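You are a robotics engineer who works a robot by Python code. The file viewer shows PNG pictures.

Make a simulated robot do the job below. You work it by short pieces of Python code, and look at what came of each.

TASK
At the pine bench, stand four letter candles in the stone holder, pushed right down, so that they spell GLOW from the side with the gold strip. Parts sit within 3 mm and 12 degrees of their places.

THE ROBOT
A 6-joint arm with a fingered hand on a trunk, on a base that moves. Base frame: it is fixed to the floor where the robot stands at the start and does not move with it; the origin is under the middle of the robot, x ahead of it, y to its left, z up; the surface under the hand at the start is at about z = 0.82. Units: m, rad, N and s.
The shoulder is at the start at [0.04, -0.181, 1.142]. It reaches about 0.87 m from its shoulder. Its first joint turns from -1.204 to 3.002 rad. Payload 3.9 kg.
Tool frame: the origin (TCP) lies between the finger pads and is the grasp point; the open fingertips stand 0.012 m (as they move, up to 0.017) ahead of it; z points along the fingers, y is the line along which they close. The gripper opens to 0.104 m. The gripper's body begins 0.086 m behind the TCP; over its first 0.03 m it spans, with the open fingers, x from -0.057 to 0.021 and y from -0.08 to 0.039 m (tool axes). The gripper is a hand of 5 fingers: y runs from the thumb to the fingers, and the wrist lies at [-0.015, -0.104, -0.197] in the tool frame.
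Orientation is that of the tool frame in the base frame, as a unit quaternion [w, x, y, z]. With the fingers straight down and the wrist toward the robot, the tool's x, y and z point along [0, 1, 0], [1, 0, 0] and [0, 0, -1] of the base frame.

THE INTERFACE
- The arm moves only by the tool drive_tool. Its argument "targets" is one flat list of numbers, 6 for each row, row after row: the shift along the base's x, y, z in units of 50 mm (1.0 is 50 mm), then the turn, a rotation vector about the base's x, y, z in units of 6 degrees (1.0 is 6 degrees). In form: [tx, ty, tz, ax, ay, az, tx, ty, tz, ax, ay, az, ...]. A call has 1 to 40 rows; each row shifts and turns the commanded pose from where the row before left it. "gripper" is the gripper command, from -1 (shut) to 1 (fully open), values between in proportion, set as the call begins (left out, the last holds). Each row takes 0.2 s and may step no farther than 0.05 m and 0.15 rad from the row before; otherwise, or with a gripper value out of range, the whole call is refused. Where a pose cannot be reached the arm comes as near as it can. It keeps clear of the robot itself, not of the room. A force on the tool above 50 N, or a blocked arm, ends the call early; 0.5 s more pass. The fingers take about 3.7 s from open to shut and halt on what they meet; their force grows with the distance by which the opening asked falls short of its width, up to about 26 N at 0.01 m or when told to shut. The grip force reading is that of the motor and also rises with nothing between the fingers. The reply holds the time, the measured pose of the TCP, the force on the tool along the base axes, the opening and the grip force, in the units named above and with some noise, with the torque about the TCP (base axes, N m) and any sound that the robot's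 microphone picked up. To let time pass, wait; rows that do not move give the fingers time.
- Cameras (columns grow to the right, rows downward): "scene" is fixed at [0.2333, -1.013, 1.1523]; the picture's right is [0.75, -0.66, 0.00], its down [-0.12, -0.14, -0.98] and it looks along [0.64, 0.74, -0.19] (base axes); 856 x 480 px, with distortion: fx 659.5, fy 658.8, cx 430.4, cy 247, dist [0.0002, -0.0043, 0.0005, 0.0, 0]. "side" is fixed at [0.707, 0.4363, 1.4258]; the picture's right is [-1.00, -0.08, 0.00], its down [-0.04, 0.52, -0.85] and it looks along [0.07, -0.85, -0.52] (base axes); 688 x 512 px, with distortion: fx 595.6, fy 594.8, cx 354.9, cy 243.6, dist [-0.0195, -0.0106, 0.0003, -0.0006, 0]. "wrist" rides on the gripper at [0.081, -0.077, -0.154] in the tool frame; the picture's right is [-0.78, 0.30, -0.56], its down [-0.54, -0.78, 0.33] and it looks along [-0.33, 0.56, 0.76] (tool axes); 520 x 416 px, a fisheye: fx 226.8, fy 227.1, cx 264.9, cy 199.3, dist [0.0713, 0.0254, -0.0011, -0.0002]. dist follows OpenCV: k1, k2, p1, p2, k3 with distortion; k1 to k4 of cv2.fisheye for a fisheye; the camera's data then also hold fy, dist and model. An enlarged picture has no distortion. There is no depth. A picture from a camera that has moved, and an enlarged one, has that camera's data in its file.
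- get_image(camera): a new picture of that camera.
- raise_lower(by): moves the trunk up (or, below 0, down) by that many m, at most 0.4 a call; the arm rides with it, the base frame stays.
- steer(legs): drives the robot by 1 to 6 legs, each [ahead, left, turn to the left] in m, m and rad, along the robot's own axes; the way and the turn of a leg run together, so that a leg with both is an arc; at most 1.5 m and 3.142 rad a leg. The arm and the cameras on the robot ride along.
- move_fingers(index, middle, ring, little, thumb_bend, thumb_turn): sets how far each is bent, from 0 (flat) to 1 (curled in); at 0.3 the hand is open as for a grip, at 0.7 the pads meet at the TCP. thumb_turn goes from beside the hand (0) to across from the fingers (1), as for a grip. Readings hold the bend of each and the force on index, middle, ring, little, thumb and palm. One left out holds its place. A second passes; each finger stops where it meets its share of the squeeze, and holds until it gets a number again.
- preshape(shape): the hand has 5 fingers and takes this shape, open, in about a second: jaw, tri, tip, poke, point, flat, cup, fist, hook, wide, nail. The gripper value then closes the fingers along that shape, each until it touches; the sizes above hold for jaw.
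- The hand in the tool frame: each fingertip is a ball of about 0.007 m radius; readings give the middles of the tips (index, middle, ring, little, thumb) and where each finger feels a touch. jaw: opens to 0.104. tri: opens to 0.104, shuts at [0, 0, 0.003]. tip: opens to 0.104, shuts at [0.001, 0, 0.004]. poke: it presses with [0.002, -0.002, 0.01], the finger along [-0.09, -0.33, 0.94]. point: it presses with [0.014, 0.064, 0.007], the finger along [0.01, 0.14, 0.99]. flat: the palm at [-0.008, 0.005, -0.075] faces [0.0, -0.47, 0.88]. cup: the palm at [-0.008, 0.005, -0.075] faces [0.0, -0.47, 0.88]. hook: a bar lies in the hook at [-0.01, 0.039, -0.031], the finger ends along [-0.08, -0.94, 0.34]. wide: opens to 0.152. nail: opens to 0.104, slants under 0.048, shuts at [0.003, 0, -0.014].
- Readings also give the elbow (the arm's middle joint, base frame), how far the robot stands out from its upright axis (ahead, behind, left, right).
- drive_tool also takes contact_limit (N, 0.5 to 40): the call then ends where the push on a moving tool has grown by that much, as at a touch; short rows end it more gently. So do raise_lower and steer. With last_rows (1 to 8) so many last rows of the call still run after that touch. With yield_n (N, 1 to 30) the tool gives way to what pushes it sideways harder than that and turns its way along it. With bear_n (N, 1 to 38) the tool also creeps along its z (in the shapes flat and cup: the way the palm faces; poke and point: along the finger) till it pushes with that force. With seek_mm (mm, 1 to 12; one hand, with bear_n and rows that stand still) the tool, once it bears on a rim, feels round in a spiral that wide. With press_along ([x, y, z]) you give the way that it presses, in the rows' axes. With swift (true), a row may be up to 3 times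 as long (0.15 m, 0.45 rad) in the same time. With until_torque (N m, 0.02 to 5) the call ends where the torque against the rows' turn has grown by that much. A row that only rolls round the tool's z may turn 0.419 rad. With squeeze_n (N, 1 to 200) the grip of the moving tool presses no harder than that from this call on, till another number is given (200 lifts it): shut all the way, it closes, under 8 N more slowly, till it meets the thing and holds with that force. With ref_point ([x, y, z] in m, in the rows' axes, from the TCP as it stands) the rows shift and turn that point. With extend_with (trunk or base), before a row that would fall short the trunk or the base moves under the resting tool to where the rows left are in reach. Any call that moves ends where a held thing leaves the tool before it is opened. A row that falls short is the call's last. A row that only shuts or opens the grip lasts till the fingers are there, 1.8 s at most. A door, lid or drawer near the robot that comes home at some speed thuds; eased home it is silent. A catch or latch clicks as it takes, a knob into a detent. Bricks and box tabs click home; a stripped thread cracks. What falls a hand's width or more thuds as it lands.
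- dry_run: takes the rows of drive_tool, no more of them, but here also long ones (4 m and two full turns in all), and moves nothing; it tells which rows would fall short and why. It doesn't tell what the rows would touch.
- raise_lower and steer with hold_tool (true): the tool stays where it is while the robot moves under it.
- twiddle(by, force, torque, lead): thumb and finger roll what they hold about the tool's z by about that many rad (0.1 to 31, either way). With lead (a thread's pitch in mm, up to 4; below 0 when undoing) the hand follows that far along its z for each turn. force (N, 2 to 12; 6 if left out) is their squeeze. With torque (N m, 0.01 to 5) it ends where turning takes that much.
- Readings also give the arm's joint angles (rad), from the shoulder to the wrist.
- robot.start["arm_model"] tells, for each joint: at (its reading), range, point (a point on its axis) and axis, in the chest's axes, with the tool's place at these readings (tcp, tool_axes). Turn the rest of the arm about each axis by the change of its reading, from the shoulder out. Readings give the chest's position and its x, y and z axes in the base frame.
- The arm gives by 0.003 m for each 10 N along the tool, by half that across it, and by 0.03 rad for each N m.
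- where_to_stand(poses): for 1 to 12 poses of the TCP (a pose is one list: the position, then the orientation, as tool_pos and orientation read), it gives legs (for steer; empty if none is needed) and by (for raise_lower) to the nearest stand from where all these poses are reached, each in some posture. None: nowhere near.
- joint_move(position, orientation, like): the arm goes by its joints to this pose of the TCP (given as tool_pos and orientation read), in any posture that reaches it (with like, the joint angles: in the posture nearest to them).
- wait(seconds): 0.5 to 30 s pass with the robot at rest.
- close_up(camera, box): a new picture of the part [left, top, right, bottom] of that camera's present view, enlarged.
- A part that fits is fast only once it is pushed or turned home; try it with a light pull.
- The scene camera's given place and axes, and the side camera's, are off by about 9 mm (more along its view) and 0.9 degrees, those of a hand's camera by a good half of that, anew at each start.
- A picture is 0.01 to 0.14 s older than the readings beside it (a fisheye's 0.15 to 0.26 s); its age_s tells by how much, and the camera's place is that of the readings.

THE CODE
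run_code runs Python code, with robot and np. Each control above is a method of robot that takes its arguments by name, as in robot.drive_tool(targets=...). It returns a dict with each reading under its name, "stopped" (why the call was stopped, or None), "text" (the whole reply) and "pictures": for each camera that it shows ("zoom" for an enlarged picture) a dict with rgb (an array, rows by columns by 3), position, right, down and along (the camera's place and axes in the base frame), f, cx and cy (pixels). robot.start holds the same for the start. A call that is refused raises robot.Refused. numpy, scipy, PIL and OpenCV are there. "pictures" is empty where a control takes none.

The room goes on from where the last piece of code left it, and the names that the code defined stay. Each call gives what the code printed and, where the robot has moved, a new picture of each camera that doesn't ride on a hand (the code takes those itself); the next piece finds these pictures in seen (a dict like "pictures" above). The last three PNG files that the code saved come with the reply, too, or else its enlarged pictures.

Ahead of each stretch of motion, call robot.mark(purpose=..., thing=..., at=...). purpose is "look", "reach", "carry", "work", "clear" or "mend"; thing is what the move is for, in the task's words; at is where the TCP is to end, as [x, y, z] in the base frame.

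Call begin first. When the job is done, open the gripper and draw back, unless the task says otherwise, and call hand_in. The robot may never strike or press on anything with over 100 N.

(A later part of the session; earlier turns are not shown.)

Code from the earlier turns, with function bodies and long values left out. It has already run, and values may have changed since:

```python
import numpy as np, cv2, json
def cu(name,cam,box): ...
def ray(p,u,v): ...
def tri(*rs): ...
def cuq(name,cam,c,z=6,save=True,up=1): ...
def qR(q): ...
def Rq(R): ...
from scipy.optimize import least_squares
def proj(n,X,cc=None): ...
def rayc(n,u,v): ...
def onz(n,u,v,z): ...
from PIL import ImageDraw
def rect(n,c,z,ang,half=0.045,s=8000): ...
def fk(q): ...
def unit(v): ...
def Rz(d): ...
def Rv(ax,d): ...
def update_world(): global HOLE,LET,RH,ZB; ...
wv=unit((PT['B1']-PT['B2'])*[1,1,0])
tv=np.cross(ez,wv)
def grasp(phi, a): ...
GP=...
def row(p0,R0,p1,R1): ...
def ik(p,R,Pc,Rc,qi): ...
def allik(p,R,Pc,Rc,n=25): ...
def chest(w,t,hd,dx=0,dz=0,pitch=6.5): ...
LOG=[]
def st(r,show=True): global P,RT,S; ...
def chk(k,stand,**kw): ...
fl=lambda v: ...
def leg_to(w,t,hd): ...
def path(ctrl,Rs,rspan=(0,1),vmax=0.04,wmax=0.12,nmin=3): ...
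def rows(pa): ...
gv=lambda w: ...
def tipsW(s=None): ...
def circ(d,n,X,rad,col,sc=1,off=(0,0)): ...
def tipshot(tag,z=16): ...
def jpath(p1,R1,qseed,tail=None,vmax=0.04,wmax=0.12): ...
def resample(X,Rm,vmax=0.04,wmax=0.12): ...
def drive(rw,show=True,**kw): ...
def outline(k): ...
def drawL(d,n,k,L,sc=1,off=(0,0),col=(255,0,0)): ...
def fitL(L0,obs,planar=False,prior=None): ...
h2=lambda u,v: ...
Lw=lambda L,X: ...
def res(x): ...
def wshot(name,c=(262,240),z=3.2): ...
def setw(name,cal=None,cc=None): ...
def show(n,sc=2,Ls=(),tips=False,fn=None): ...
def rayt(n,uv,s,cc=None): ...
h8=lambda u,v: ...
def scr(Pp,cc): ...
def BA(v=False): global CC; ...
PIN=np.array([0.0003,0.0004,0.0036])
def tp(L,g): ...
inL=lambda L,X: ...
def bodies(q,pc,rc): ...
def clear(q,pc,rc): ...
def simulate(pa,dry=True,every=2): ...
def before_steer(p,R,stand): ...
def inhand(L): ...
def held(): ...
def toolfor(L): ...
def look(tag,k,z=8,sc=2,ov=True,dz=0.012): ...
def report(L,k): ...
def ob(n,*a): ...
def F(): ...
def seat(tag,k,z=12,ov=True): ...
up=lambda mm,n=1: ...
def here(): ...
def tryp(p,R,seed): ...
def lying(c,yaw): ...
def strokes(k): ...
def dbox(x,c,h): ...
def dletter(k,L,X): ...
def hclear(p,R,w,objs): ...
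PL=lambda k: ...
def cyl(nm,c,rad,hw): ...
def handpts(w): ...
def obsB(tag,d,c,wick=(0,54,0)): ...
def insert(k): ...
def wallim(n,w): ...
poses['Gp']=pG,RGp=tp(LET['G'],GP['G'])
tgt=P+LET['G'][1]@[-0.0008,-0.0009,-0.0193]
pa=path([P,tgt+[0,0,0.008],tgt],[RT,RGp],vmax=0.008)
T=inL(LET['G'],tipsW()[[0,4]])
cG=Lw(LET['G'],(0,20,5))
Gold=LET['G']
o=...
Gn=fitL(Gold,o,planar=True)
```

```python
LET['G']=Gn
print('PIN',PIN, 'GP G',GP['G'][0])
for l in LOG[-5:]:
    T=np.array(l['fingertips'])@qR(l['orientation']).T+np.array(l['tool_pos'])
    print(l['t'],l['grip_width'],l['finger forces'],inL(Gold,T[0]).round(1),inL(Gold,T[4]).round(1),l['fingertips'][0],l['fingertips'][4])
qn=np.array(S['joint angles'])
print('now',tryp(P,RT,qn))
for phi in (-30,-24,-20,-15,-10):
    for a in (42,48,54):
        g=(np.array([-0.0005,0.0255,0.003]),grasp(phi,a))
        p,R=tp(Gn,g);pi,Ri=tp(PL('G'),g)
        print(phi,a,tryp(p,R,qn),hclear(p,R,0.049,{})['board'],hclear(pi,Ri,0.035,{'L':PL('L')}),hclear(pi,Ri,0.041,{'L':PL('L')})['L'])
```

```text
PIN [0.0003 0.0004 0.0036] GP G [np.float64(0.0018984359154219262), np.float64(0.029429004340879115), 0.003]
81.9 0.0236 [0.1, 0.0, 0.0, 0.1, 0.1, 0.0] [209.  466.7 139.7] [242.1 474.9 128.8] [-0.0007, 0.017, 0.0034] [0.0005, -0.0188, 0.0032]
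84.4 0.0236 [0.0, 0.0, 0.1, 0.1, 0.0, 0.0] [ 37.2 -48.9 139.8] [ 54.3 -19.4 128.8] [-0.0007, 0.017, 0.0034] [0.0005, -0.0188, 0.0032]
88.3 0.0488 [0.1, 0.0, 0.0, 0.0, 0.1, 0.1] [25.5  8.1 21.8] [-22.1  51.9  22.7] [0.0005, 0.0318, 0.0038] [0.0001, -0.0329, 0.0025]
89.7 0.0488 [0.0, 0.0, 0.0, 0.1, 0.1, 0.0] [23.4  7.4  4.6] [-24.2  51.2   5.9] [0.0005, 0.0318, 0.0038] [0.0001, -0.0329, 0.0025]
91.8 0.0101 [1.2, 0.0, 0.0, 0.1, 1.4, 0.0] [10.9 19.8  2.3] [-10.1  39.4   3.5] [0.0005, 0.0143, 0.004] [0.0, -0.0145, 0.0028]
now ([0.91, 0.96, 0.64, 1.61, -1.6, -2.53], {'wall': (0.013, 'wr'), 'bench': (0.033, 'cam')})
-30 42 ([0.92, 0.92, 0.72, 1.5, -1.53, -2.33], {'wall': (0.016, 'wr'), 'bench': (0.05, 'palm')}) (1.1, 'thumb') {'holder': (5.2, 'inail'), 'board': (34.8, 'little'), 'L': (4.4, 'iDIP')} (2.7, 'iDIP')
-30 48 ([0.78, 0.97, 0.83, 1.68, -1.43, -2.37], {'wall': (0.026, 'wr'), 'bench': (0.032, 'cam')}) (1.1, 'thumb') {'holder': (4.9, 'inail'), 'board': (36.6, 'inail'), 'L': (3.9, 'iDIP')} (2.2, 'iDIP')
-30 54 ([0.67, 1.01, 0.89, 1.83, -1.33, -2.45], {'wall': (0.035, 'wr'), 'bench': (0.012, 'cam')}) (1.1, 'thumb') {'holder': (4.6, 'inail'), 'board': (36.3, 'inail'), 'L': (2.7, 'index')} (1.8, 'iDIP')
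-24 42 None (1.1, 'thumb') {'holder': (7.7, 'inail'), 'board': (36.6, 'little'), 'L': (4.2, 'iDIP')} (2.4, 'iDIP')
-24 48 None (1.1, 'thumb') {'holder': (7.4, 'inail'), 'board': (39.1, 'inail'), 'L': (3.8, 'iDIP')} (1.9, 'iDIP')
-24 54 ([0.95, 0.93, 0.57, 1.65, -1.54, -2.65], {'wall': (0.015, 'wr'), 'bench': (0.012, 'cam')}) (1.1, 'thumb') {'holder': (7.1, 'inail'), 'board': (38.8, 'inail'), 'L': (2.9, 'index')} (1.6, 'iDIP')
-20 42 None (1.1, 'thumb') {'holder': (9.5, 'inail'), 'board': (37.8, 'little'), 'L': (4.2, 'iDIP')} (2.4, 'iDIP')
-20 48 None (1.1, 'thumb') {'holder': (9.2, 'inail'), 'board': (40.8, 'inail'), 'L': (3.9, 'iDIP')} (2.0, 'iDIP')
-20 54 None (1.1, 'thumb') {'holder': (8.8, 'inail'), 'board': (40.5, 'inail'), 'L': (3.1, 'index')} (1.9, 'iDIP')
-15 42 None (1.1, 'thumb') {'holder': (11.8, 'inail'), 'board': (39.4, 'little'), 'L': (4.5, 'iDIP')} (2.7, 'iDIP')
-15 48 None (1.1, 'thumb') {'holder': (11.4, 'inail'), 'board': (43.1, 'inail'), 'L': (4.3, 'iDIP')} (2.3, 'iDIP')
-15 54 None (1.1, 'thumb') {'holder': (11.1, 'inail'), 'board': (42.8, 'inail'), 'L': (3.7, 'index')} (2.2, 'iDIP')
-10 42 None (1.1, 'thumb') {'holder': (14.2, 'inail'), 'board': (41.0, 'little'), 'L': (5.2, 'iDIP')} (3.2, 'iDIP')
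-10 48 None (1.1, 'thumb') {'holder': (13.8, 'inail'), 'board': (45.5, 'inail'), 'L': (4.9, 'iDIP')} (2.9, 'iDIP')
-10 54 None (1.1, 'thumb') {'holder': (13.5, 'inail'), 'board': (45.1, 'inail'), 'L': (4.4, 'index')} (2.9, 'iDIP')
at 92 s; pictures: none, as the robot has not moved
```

```python
def barclear(L,p,R,w):
    return min((round((dbox(inL(L,p+R@x)/1000,[0,0.003,0],[0.0158,0.003,0.006])-r)*1000,1),nm) for nm,x,r in handpts(w))
po,Ro=np.array(LOG[-2]['tool_pos']),qR(LOG[-2]['orientation'])
print('old',[barclear(Gold,po-[0,0,0.002],Ro,w) for w in (0.049,0.046,0.043,0.04,0.037)])
for phi in (-30,-28,-26,-25):
    for a in (48,51):
        g=(np.array([-0.0005,0.0255,0.003]),grasp(phi,a))
        p,R=tp(Gn,g)
        print(phi,a,tryp(p,R,qn),[barclear(Gn,p,R,w) for w in (0.047,0.04,0.035)],robot.dry_run(targets=row(P,RT,p,R))['text'].split('\n')[0][:100])
```

```text
old [(np.float64(0.9), 'index'), (np.float64(0.1), 'index'), (np.float64(-0.5), 'index'), (np.float64(-0.7), 'index'), (np.float64(-0.6), 'index')]
-30 48 ([0.78, 0.97, 0.83, 1.68, -1.43, -2.37], {'wall': (0.026, 'wr'), 'bench': (0.032, 'cam')}) [(np.float64(4.0), 'index'), (np.float64(2.4), 'index'), (np.float64(1.9), 'index')] every row is in reach
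-30 51 ([0.72, 0.99, 0.86, 1.76, -1.38, -2.41], {'wall': (0.03, 'wr'), 'bench': (0.022, 'cam')}) [(np.float64(4.0), 'index'), (np.float64(2.4), 'index'), (np.float64(1.9), 'index')] every row is in reach
-28 48 ([0.86, 0.95, 0.74, 1.63, -1.49, -2.43], {'wall': (0.02, 'wr'), 'bench': (0.032, 'cam')}) [(np.float64(4.9), 'index'), (np.float64(3.3), 'index'), (np.float64(2.8), 'index')] every row is in reach
-28 51 ([0.79, 0.97, 0.78, 1.71, -1.44, -2.46], {'wall': (0.024, 'wr'), 'bench': (0.022, 'cam')}) [(np.float64(4.9), 'index'), (np.float64(3.3), 'index'), (np.float64(2.7), 'index')] every row is in reach
-26 48 ([0.96, 0.92, 0.62, 1.56, -1.55, -2.51], {'wall': (0.014, 'wr'), 'bench': (0.032, 'cam')}) [(np.float64(5.8), 'index'), (np.float64(4.2), 'index'), (np.float64(3.6), 'index')] every row is in reach
-26 51 ([0.88, 0.94, 0.68, 1.65, -1.51, -2.53], {'wall': (0.018, 'wr'), 'bench': (0.022, 'cam')}) [(np.float64(5.7), 'index'), (np.float64(4.1), 'index'), (np.float64(3.6), 'index')] every row is in reach
-25 48 ([1.04, 0.9, 0.52, 1.5, -1.58, -2.57], {'wall': (0.011, 'wr'), 'bench': (0.032, 'cam')}) [(np.float64(6.2), 'index'), (np.float64(4.6), 'index'), (np.float64(4.0), 'index')] every row is in reach
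-25 51 ([0.94, 0.93, 0.6, 1.61, -1.54, -2.57], {'wall': (0.015, 'wr'), 'bench': (0.022, 'cam')}) [(np.float64(6.2), 'index'), (np.float64(4.6), 'index'), (np.float64(4.0), 'index')] every row is in reach
at 92 s; pictures: scene, side
```

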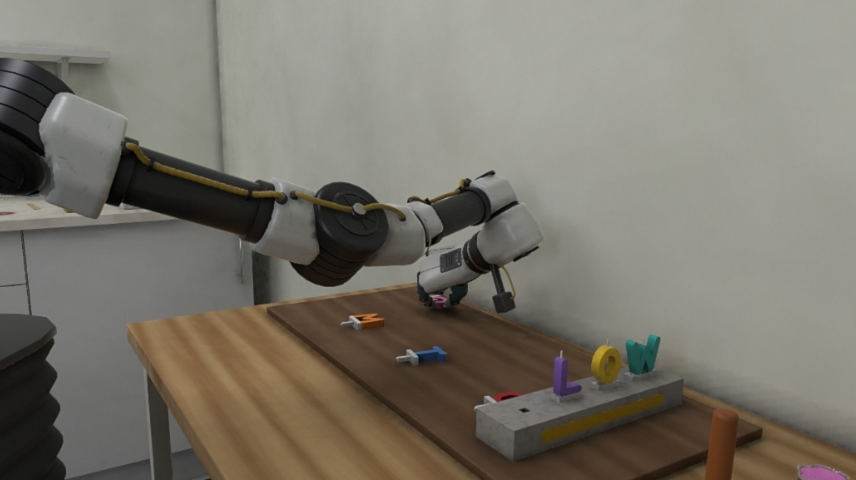

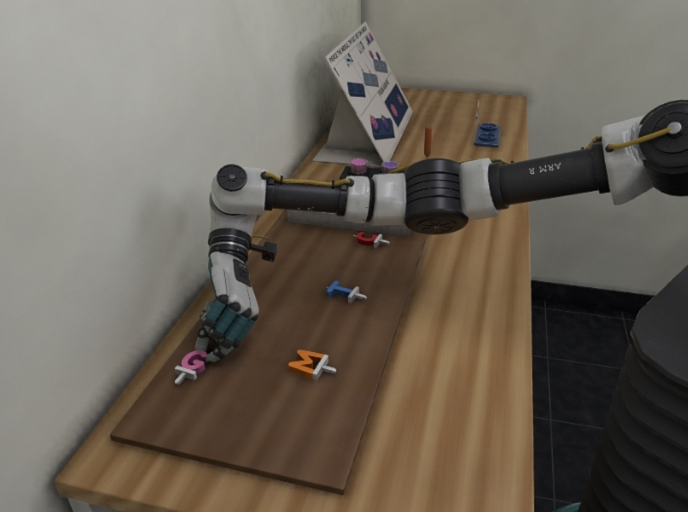

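```python
GP['G']=(np.array([-0.0005,0.0255,0.003]),grasp(-27,49))
p,R=tp(LET['G'],GP['G'])
robot.mark(purpose='mend',thing='letter candle G',at=fl(p))
drive(up(3.5,3)+[0]*18,show=False,gripper=gv(0.047));F()
print(S['grip_width'],S['finger forces'],[inL(Gn,x).round(1) for x in tipsW()[[0,4]]])
c=Lw(Gn,(0,24,0))
cuq('g4d','side',proj('side',c),z=9,save=False);cuq('g4c','scene',proj('scene',c),z=9,save=False)
show('g4d',2,[('G',Gn)],True);show('g4c',2,[('G',Gn)],True)
```

```text
t 93.1 F(r,u,n) [-0.1  0.3 -0.1] T [ 0.   -0.01  0.  ] ff [0.0, 0.0, 0.0, 0.0, 0.0, 0.1] w 0.0461 []
0.0461 [0.0, 0.0, 0.0, 0.0, 0.0, 0.1] [array([31.1, 31.8,  5.1]), array([-25. ,  56.7,   6.3])]
at 93 s; pictures: scene, side, g4d.png, g4c.png
```

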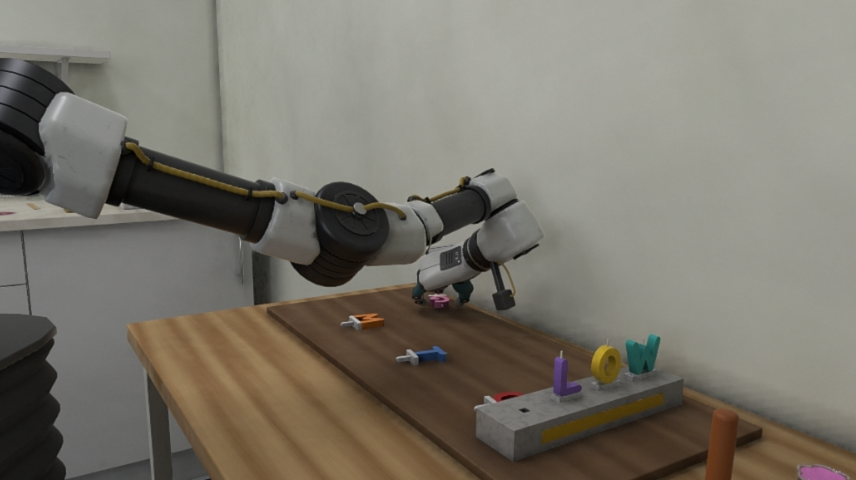

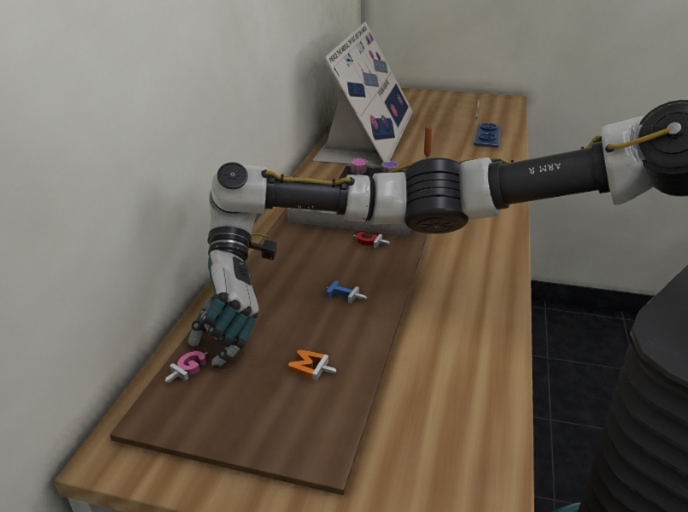

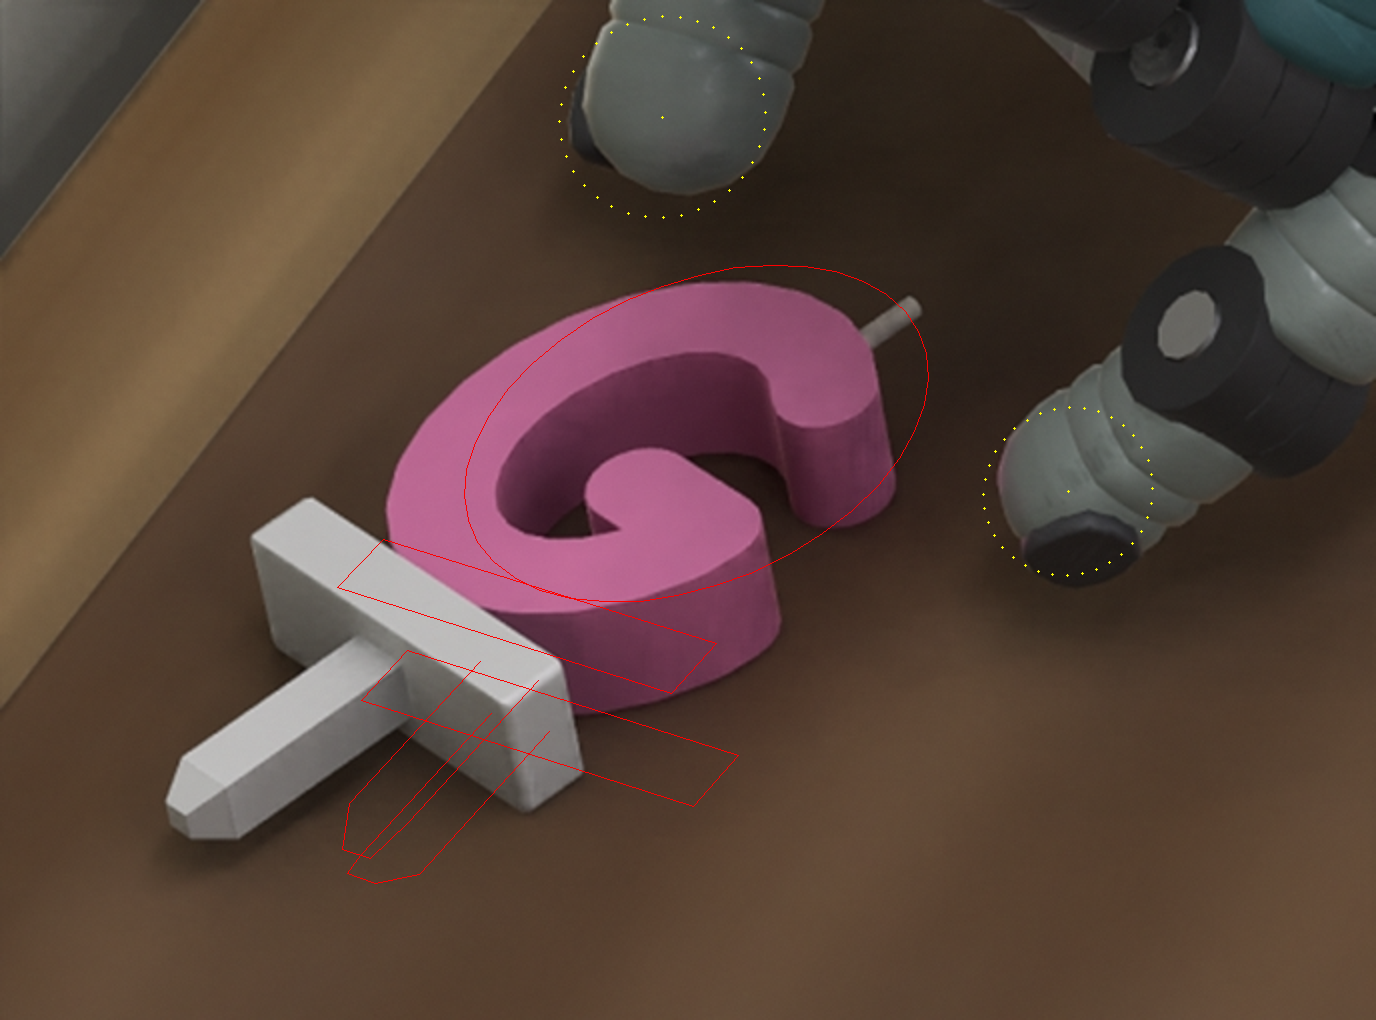

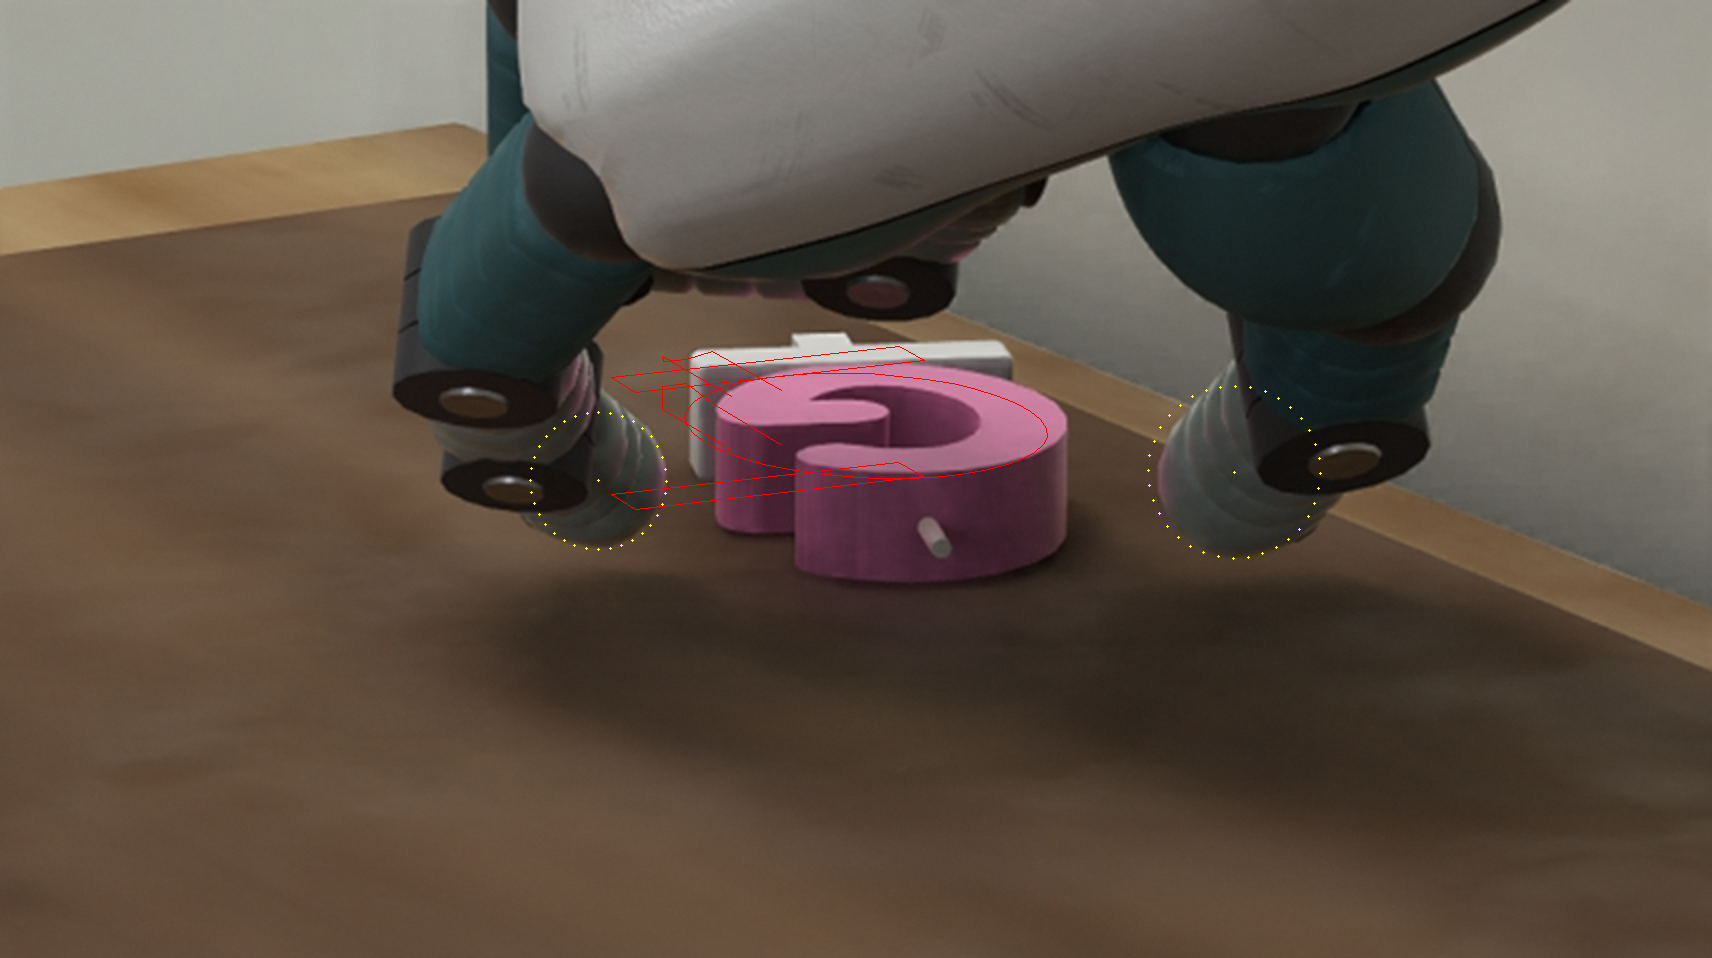

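```python
o=ob('g4d',((-15.8,0,6),(250,538)),((-15.8,6,6),(310,495)),((15.8,0,6),(505,706)),((15.8,6,6),(561,660)),((15.8,0,-6),(527,815)),((15.8,6,-6),(585,771)),((-15.8,0,-6),(274,645)),((0,-20,0),(177,820)),((0,54,0),(916,305)))+ob('g4c',((0,54,0),(941,548)),((15.8,6,6),(693,360)),((-15.8,6,6),(1012,351)))
Gn=fitL(Gn,o,planar=True);LET['G']=Gn
print(Gn[0], np.degrees(np.arctan2(Gn[1][1,0],Gn[1][0,0])),'ring w',Lw(Gn,(-0.5,26,0))@wv)
print([inL(Gn,x).round(1) for x in tipsW()[[0,4]]])
qn=np.array(S['joint angles'])
for phi in (-26,-22,-18,-15):
    for a in (44,48):
        g=(np.array([-0.0005,0.026,0.003]),grasp(phi,a))
        p,R=tp(Gn,g)
        print(phi,a,tryp(p,R,qn),[barclear(Gn,p,R,w)[0] for w in (0.047,0.035)])
im=show('g4d',2,[('G',Gn)],True,fn='a');d=ImageDraw.Draw(im)
for an in (0,-10,-20,-30,180,170,160,150):
    X=Lw(Gn,(-0.5+17.2*np.cos(np.radians(an)),26+20.2*np.sin(np.radians(an)),6));u=proj('g4d',X)*2+0.5
    d.ellipse([u[0]-3,u[1]-3,u[0]+3,u[1]+3],fill=(0,255,255));d.text((u[0]+5,u[1]),str(an),fill=(0,255,255))
im.save('a.png');show('g4c',2,[('G',Gn)],True,fn='b')
```

```text
fit [ 0.0109 -0.0014 -0.2651] res mm [-0.19 -0.19 -0.08 -0.06 -0.09 -0.04  0.35  0.2   0.01  0.27  0.24  0.33 -0.14  0.23  0.16  0.05 -0.07  0.3  -0.12  0.18  0.78  0.76  0.02  0.61]
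[ 1.0124 -0.1558  0.8372] 147.57909154294634 ring w 1.0146515672228515
[array([31.7, 43.5,  5.1]), array([-29. ,  52.8,   6.3])]
-26 44 ([0.6, 1.01, 1.08, 1.66, -1.21, -2.05], {'wall': (0.048, 'wr'), 'bench': (0.044, 'cam')}) [np.float64(6.1), np.float64(4.1)]
-26 48 ([0.52, 1.04, 1.12, 1.76, -1.12, -2.1], {'wall': (0.054, 'flange'), 'bench': (0.032, 'cam')}) [np.float64(6.0), np.float64(4.0)]
-22 44 ([0.7, 0.98, 0.97, 1.64, -1.32, -2.15], {'wall': (0.036, 'wr'), 'bench': (0.044, 'cam')}) [np.float64(7.9), np.float64(5.8)]
-22 48 ([0.61, 1.01, 1.02, 1.74, -1.23, -2.2], {'wall': (0.043, 'wr'), 'bench': (0.032, 'cam')}) [np.float64(7.8), np.float64(5.7)]
-18 44 ([0.81, 0.95, 0.83, 1.59, -1.43, -2.26], {'wall': (0.024, 'wr'), 'bench': (0.044, 'cam')}) [np.float64(9.7), np.float64(7.5)]
-18 48 ([0.72, 0.98, 0.9, 1.7, -1.35, -2.3], {'wall': (0.031, 'wr'), 'bench': (0.032, 'cam')}) [np.float64(9.6), np.float64(7.4)]
-15 44 ([0.93, 0.92, 0.7, 1.52, -1.51, -2.36], {'wall': (0.016, 'wr'), 'bench': (0.044, 'cam')}) [np.float64(11.0), np.float64(8.7)]
-15 48 ([0.83, 0.95, 0.78, 1.64, -1.44, -2.39], {'wall': (0.022, 'wr'), 'bench': (0.032, 'cam')}) [np.float64(11.0), np.float64(8.7)]
at 93 s; pictures: a.png, b.png
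```

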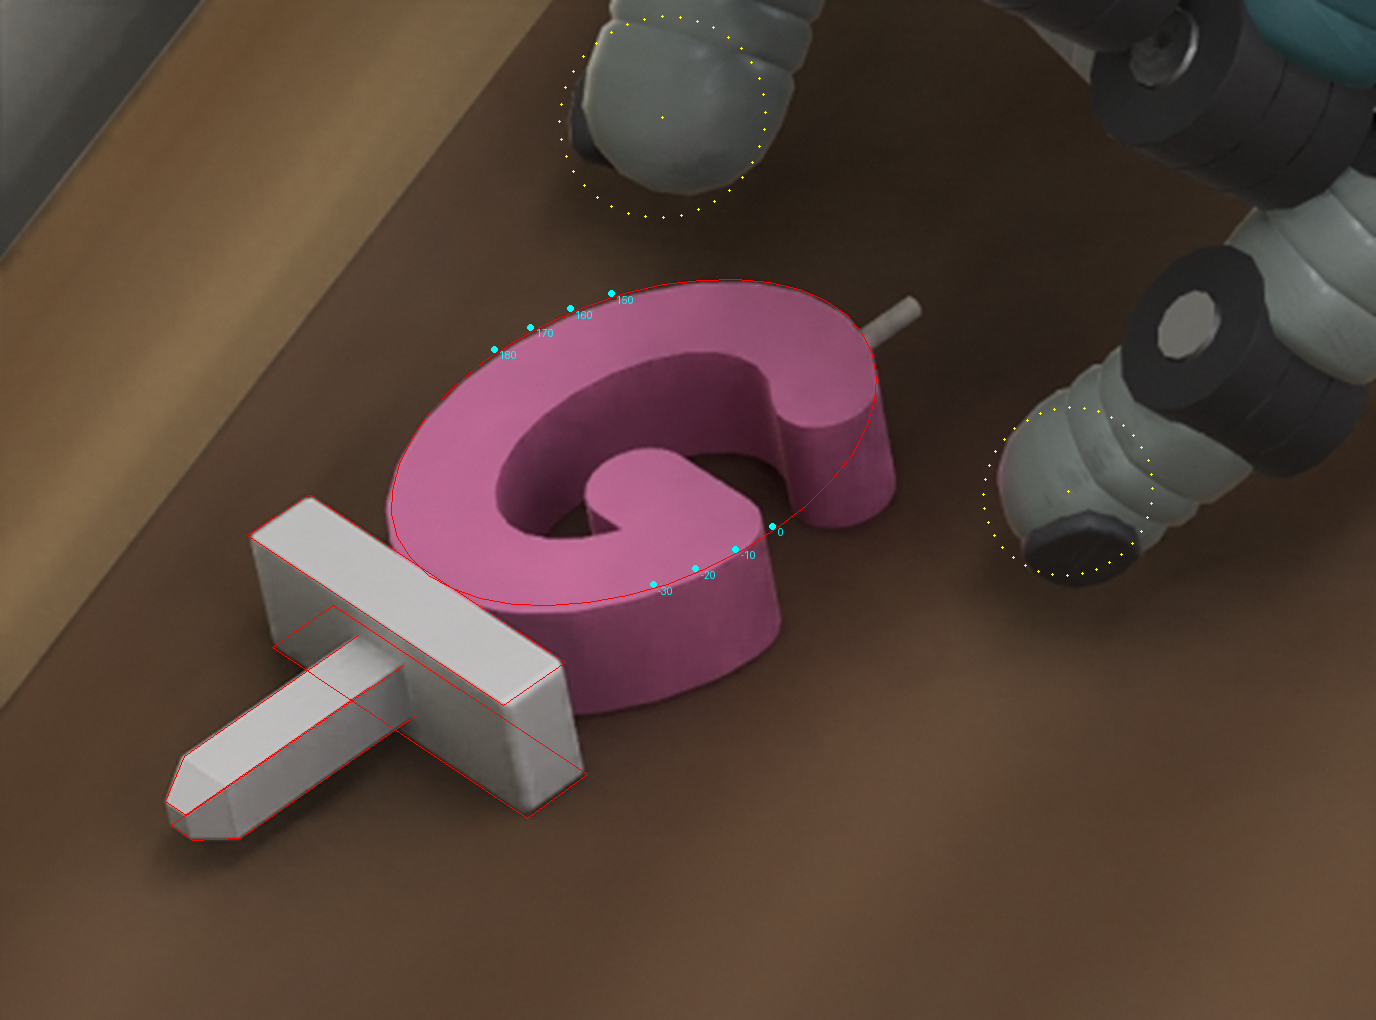

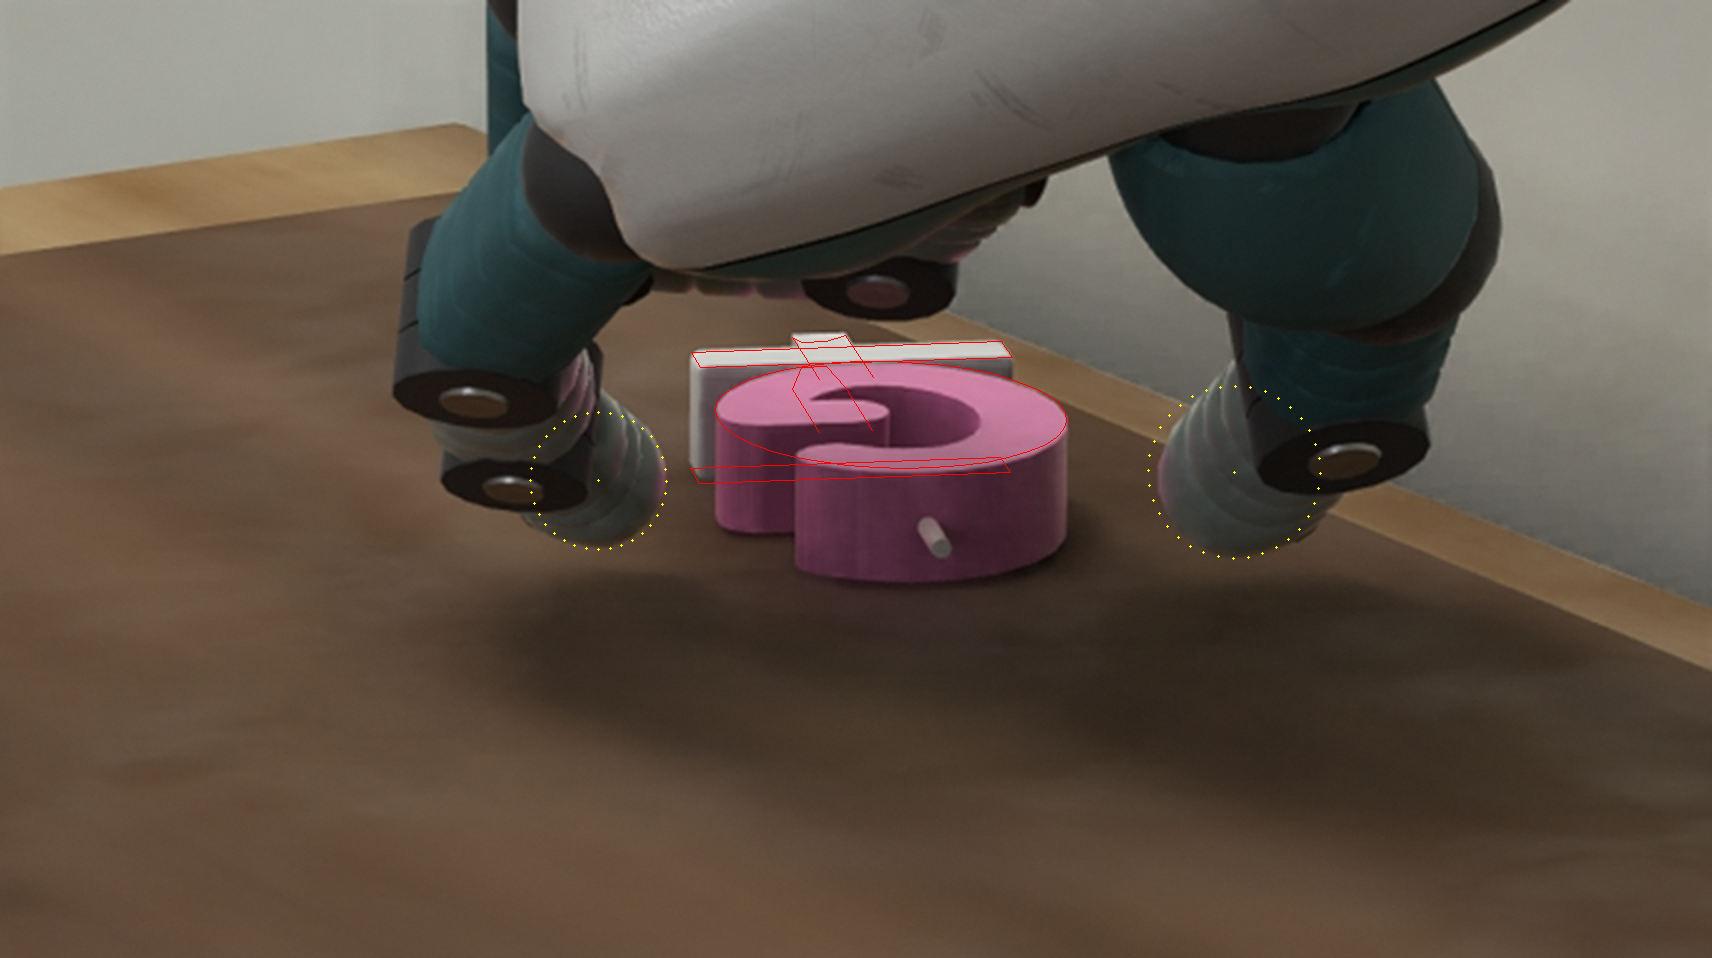

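```python
GP['G']=(np.array([-0.0005,0.0253,0.0032]),grasp(-20,46))
p,R=tp(LET['G'],GP['G'])
pi,Ri=tp(PL('G'),GP['G']);print(hclear(pi,Ri,0.035,{'L':PL('L')}))
robot.mark(purpose='mend',thing='letter candle G',at=fl(p))
pa=path([P,(P+p)/2+[0,0,0.0015],p],[RT,R],vmax=0.008,wmax=0.06)
simulate(pa)
drive(rows(pa)+[0]*6,show=False,contact_limit=4);F()
print([inL(Gn,x).round(1) for x in tipsW()[[0,4]]])
c=Lw(Gn,(0,24,0))
cuq('g5d','side',proj('side',c),z=9,save=False);cuq('g5c','scene',proj('scene',c),z=9,save=False)
show('g5d',2,[('G',Gn)],True);show('g5c',2,[('G',Gn)],True)
```

```text
{'holder': (9.1, 'inail'), 'board': (40.8, 'inail'), 'L': (4.0, 'iDIP')}
0 True [ 0.984 -0.198  0.845] [ 0.91  0.96  0.66  1.61 -1.59 -2.52] {'awl': (0.39, 'elbow'), 'wall': (0.013, 'wr'), 'bench': (0.035, 'cam')}
2 True [ 0.987 -0.193  0.845] [ 0.84  0.97  0.75  1.65 -1.52 -2.43] {'awl': (0.38, 'elbow'), 'wall': (0.019, 'wr'), 'bench': (0.037, 'cam')}
4 True [ 0.994 -0.184  0.844] [ 0.75  0.98  0.88  1.67 -1.4  -2.3 ] {'awl': (0.368, 'elbow'), 'wall': (0.028, 'wr'), 'bench': (0.038, 'cam')}
6 True [ 0.998 -0.179  0.843] [ 0.71  0.98  0.93  1.67 -1.34 -2.23] {'awl': (0.365, 'elbow'), 'wall': (0.034, 'wr'), 'bench': (0.038, 'cam')}
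every row is in reach
t 95.5 F(r,u,n) [-0.5 -0.1 -0.6] T [-0.   -0.03 -0.01] ff [0.0, 0.1, 0.0, 0.0, 0.0, 0.1] w 0.0461 []
[array([29.8, 17.7,  6. ]), array([-27.8,  39. ,   6.8])]
at 96 s; pictures: scene, side, g5d.png, g5c.png
```

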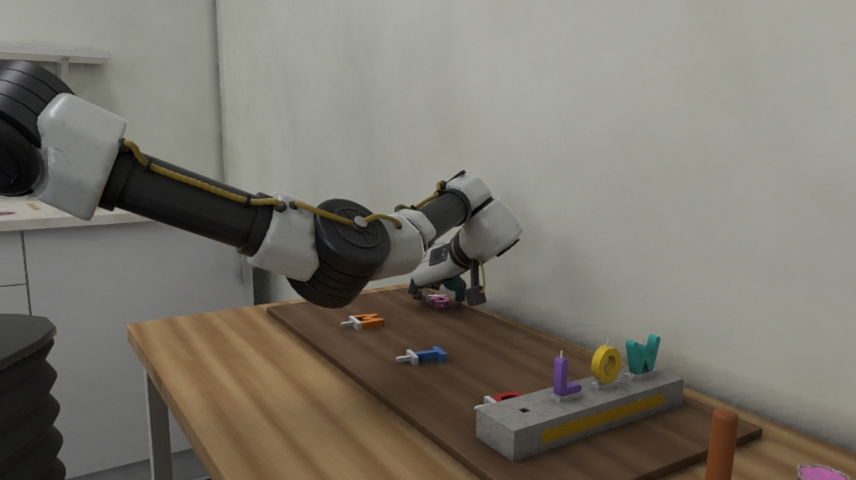

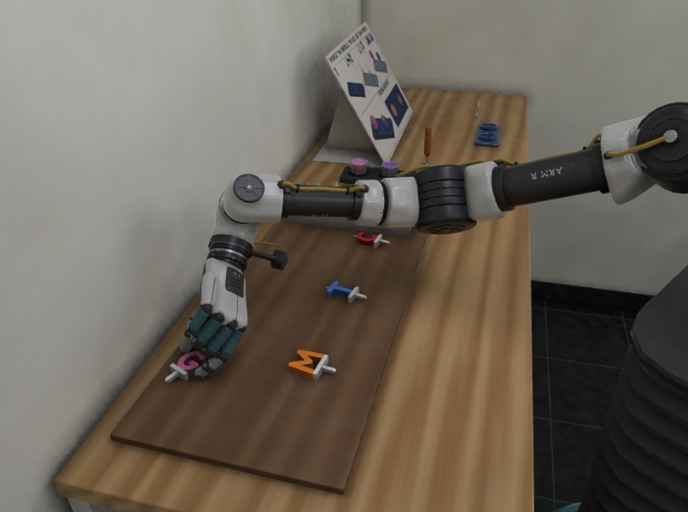

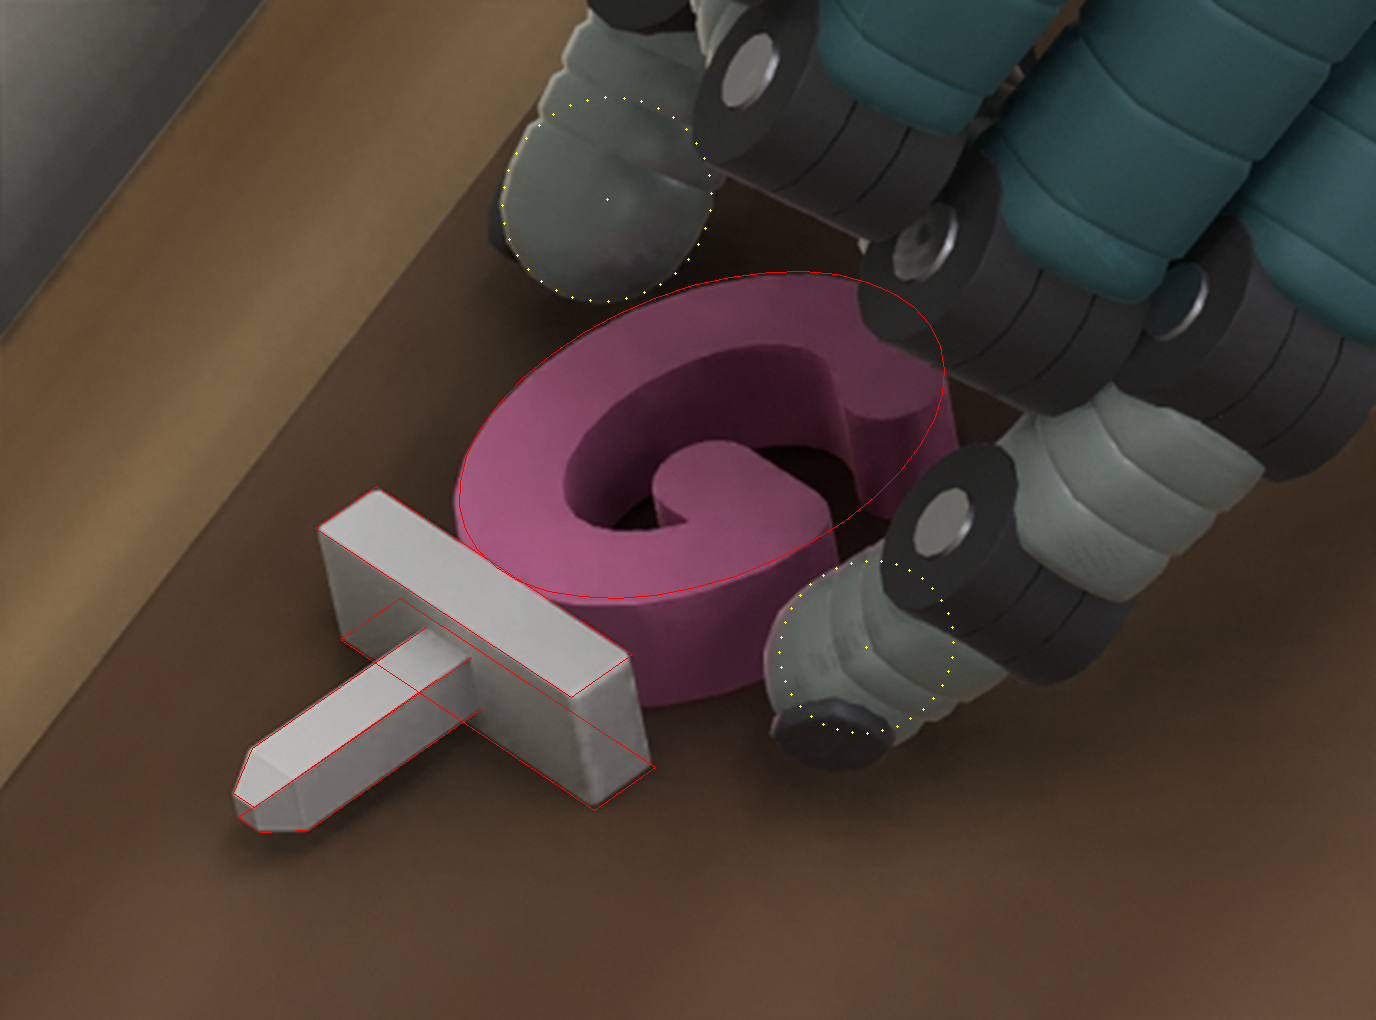

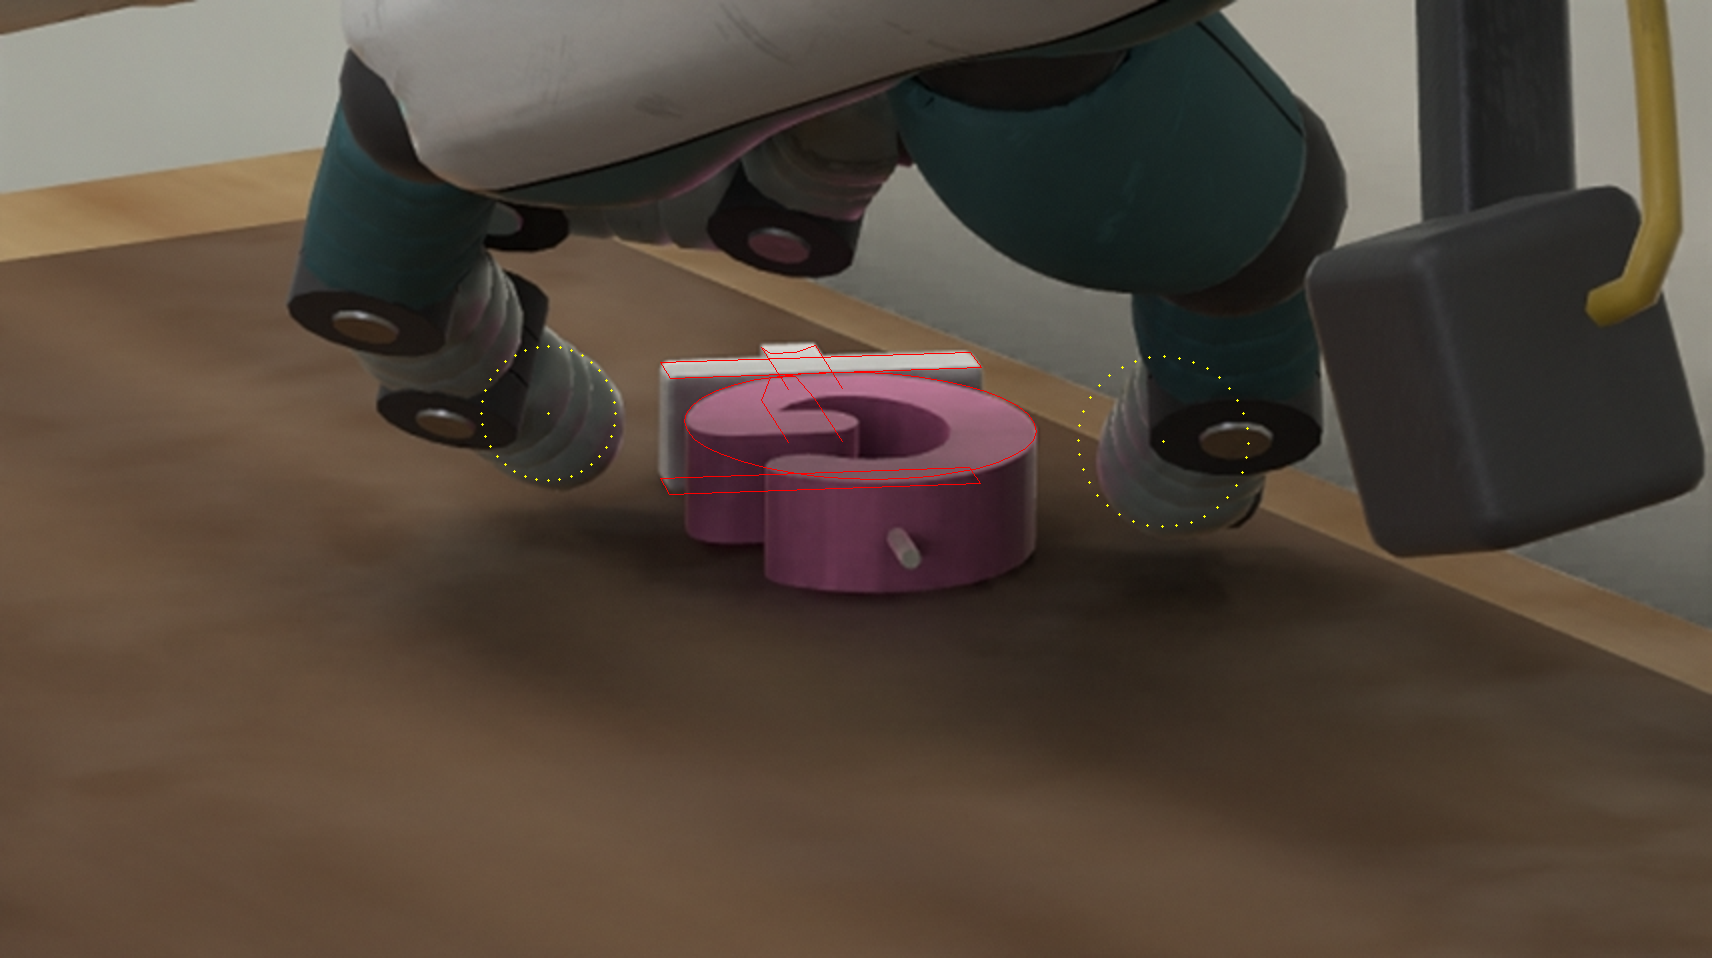

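```python
def tri(obs,X0):
    s=least_squares(lambda X:np.concatenate([(proj(n,X)-h2(*uv)) for n,uv in obs]),X0,x_scale=0.01);return s.x,s.fun
T=tipsW()
xi,ri=tri([('g5d',(851,660)),('g5c',(556,422))],T[0]);xt,rt=tri([('g5d',(607,202)),('g5c',(1181,452))],T[4])
a_,b_=inL(Gn,xi),inL(Gn,xt);print(a_,ri,b_,rt)
m=(a_+b_)/2;d_=unit((a_-b_)*[1,1,0]);print('mid',m,'phi',np.degrees(np.arctan2(d_[1],d_[0])),'offset',(m-[-0.5,26,0])@np.array([-d_[1],d_[0],0]))
print(P-p, S['chest position'])
for l in LOG:
    if l['finger forces'][0]>3 and l['tool_pos'][2]<0.85:
        T=np.array(l['fingertips'])@qR(l['orientation']).T+np.array(l['tool_pos']);print(l['t'],l['grip_width'],l['finger forces'],((T[[0,4],2]-ZB-0.006)*1000).round(1),l['contact_force'])
```

```text
[28.8534 16.6655  4.8125] [ 0.0907  0.1091  0.1309 -0.1206] [-29.181   39.6112   5.584 ] [-0.9676 -1.3004 -1.3344  1.3667]
mid [-0.1638 28.1384  5.1982] phi -21.57292227664407 offset 2.112187199819558
[-0.0033 -0.0015  0.0022] [0.1959, -0.2021, 1.1454]
11.6 0.0296 [9.2, 0.0, 0.1, 0.0, 8.7, 0.0] [1.6 4.3] [0.4, 0.3, 0.7]
35.0 0.0406 [14.3, 0.0, 0.1, 0.1, 14.3, 0.0] [3.9 5.5] [1.1, -0.6, 0.1]
38.2 0.0405 [14.7, 0.0, 0.0, 0.1, 14.5, 0.0] [5.7 7.2] [0.7, -0.1, 0.2]
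38.9 0.0405 [14.8, 0.0, 0.0, 0.1, 14.9, 0.0] [3.3 4.8] [-1.0, 0.4, 0.4]
46.7 0.0277 [15.3, 0.0, 0.1, 0.0, 15.4, 0.1] [2.8 4.3] [0.0, -0.1, -0.8]
68.1 0.0036 [5.2, 0.0, 0.0, 0.1, 5.1, 0.0] [2.7 4.6] [-0.5, 0.3, 0.0]
at 96 s; pictures: none, as the robot has not moved
```

```python
dv=Gn[1]@(np.array([-d_[1],d_[0],0])*-0.0026+[0,0,-0.0018])
robot.mark(purpose='mend',thing='letter candle G',at=fl(P+dv))
drive(list(dv/0.05/2)+[0,0,0]+list(dv/0.05/2)+[0,0,0]+[0]*6,show=False,gripper=gv(0.041));F()
print([inL(Gn,x).round(1) for x in tipsW()[[0,4]]])
cuq('g6d','side',proj('side',c),z=9,save=False);cuq('g6c','scene',proj('scene',c),z=9,save=False)
show('g6d',2,[('G',Gn)],True);show('g6c',2,[('G',Gn)],True)
```

```text
t 96.4 F(r,u,n) [-0.1  0.5 -0.4] T [ 0.01  0.   -0.01] ff [0.1, 0.0, 0.0, 0.1, 0.0, 0.1] w 0.0409 []
[array([24. , 15.6,  2.3]), array([-27.7,  35. ,   3.8])]
at 96 s; pictures: scene, side, g6d.png, g6c.png
```

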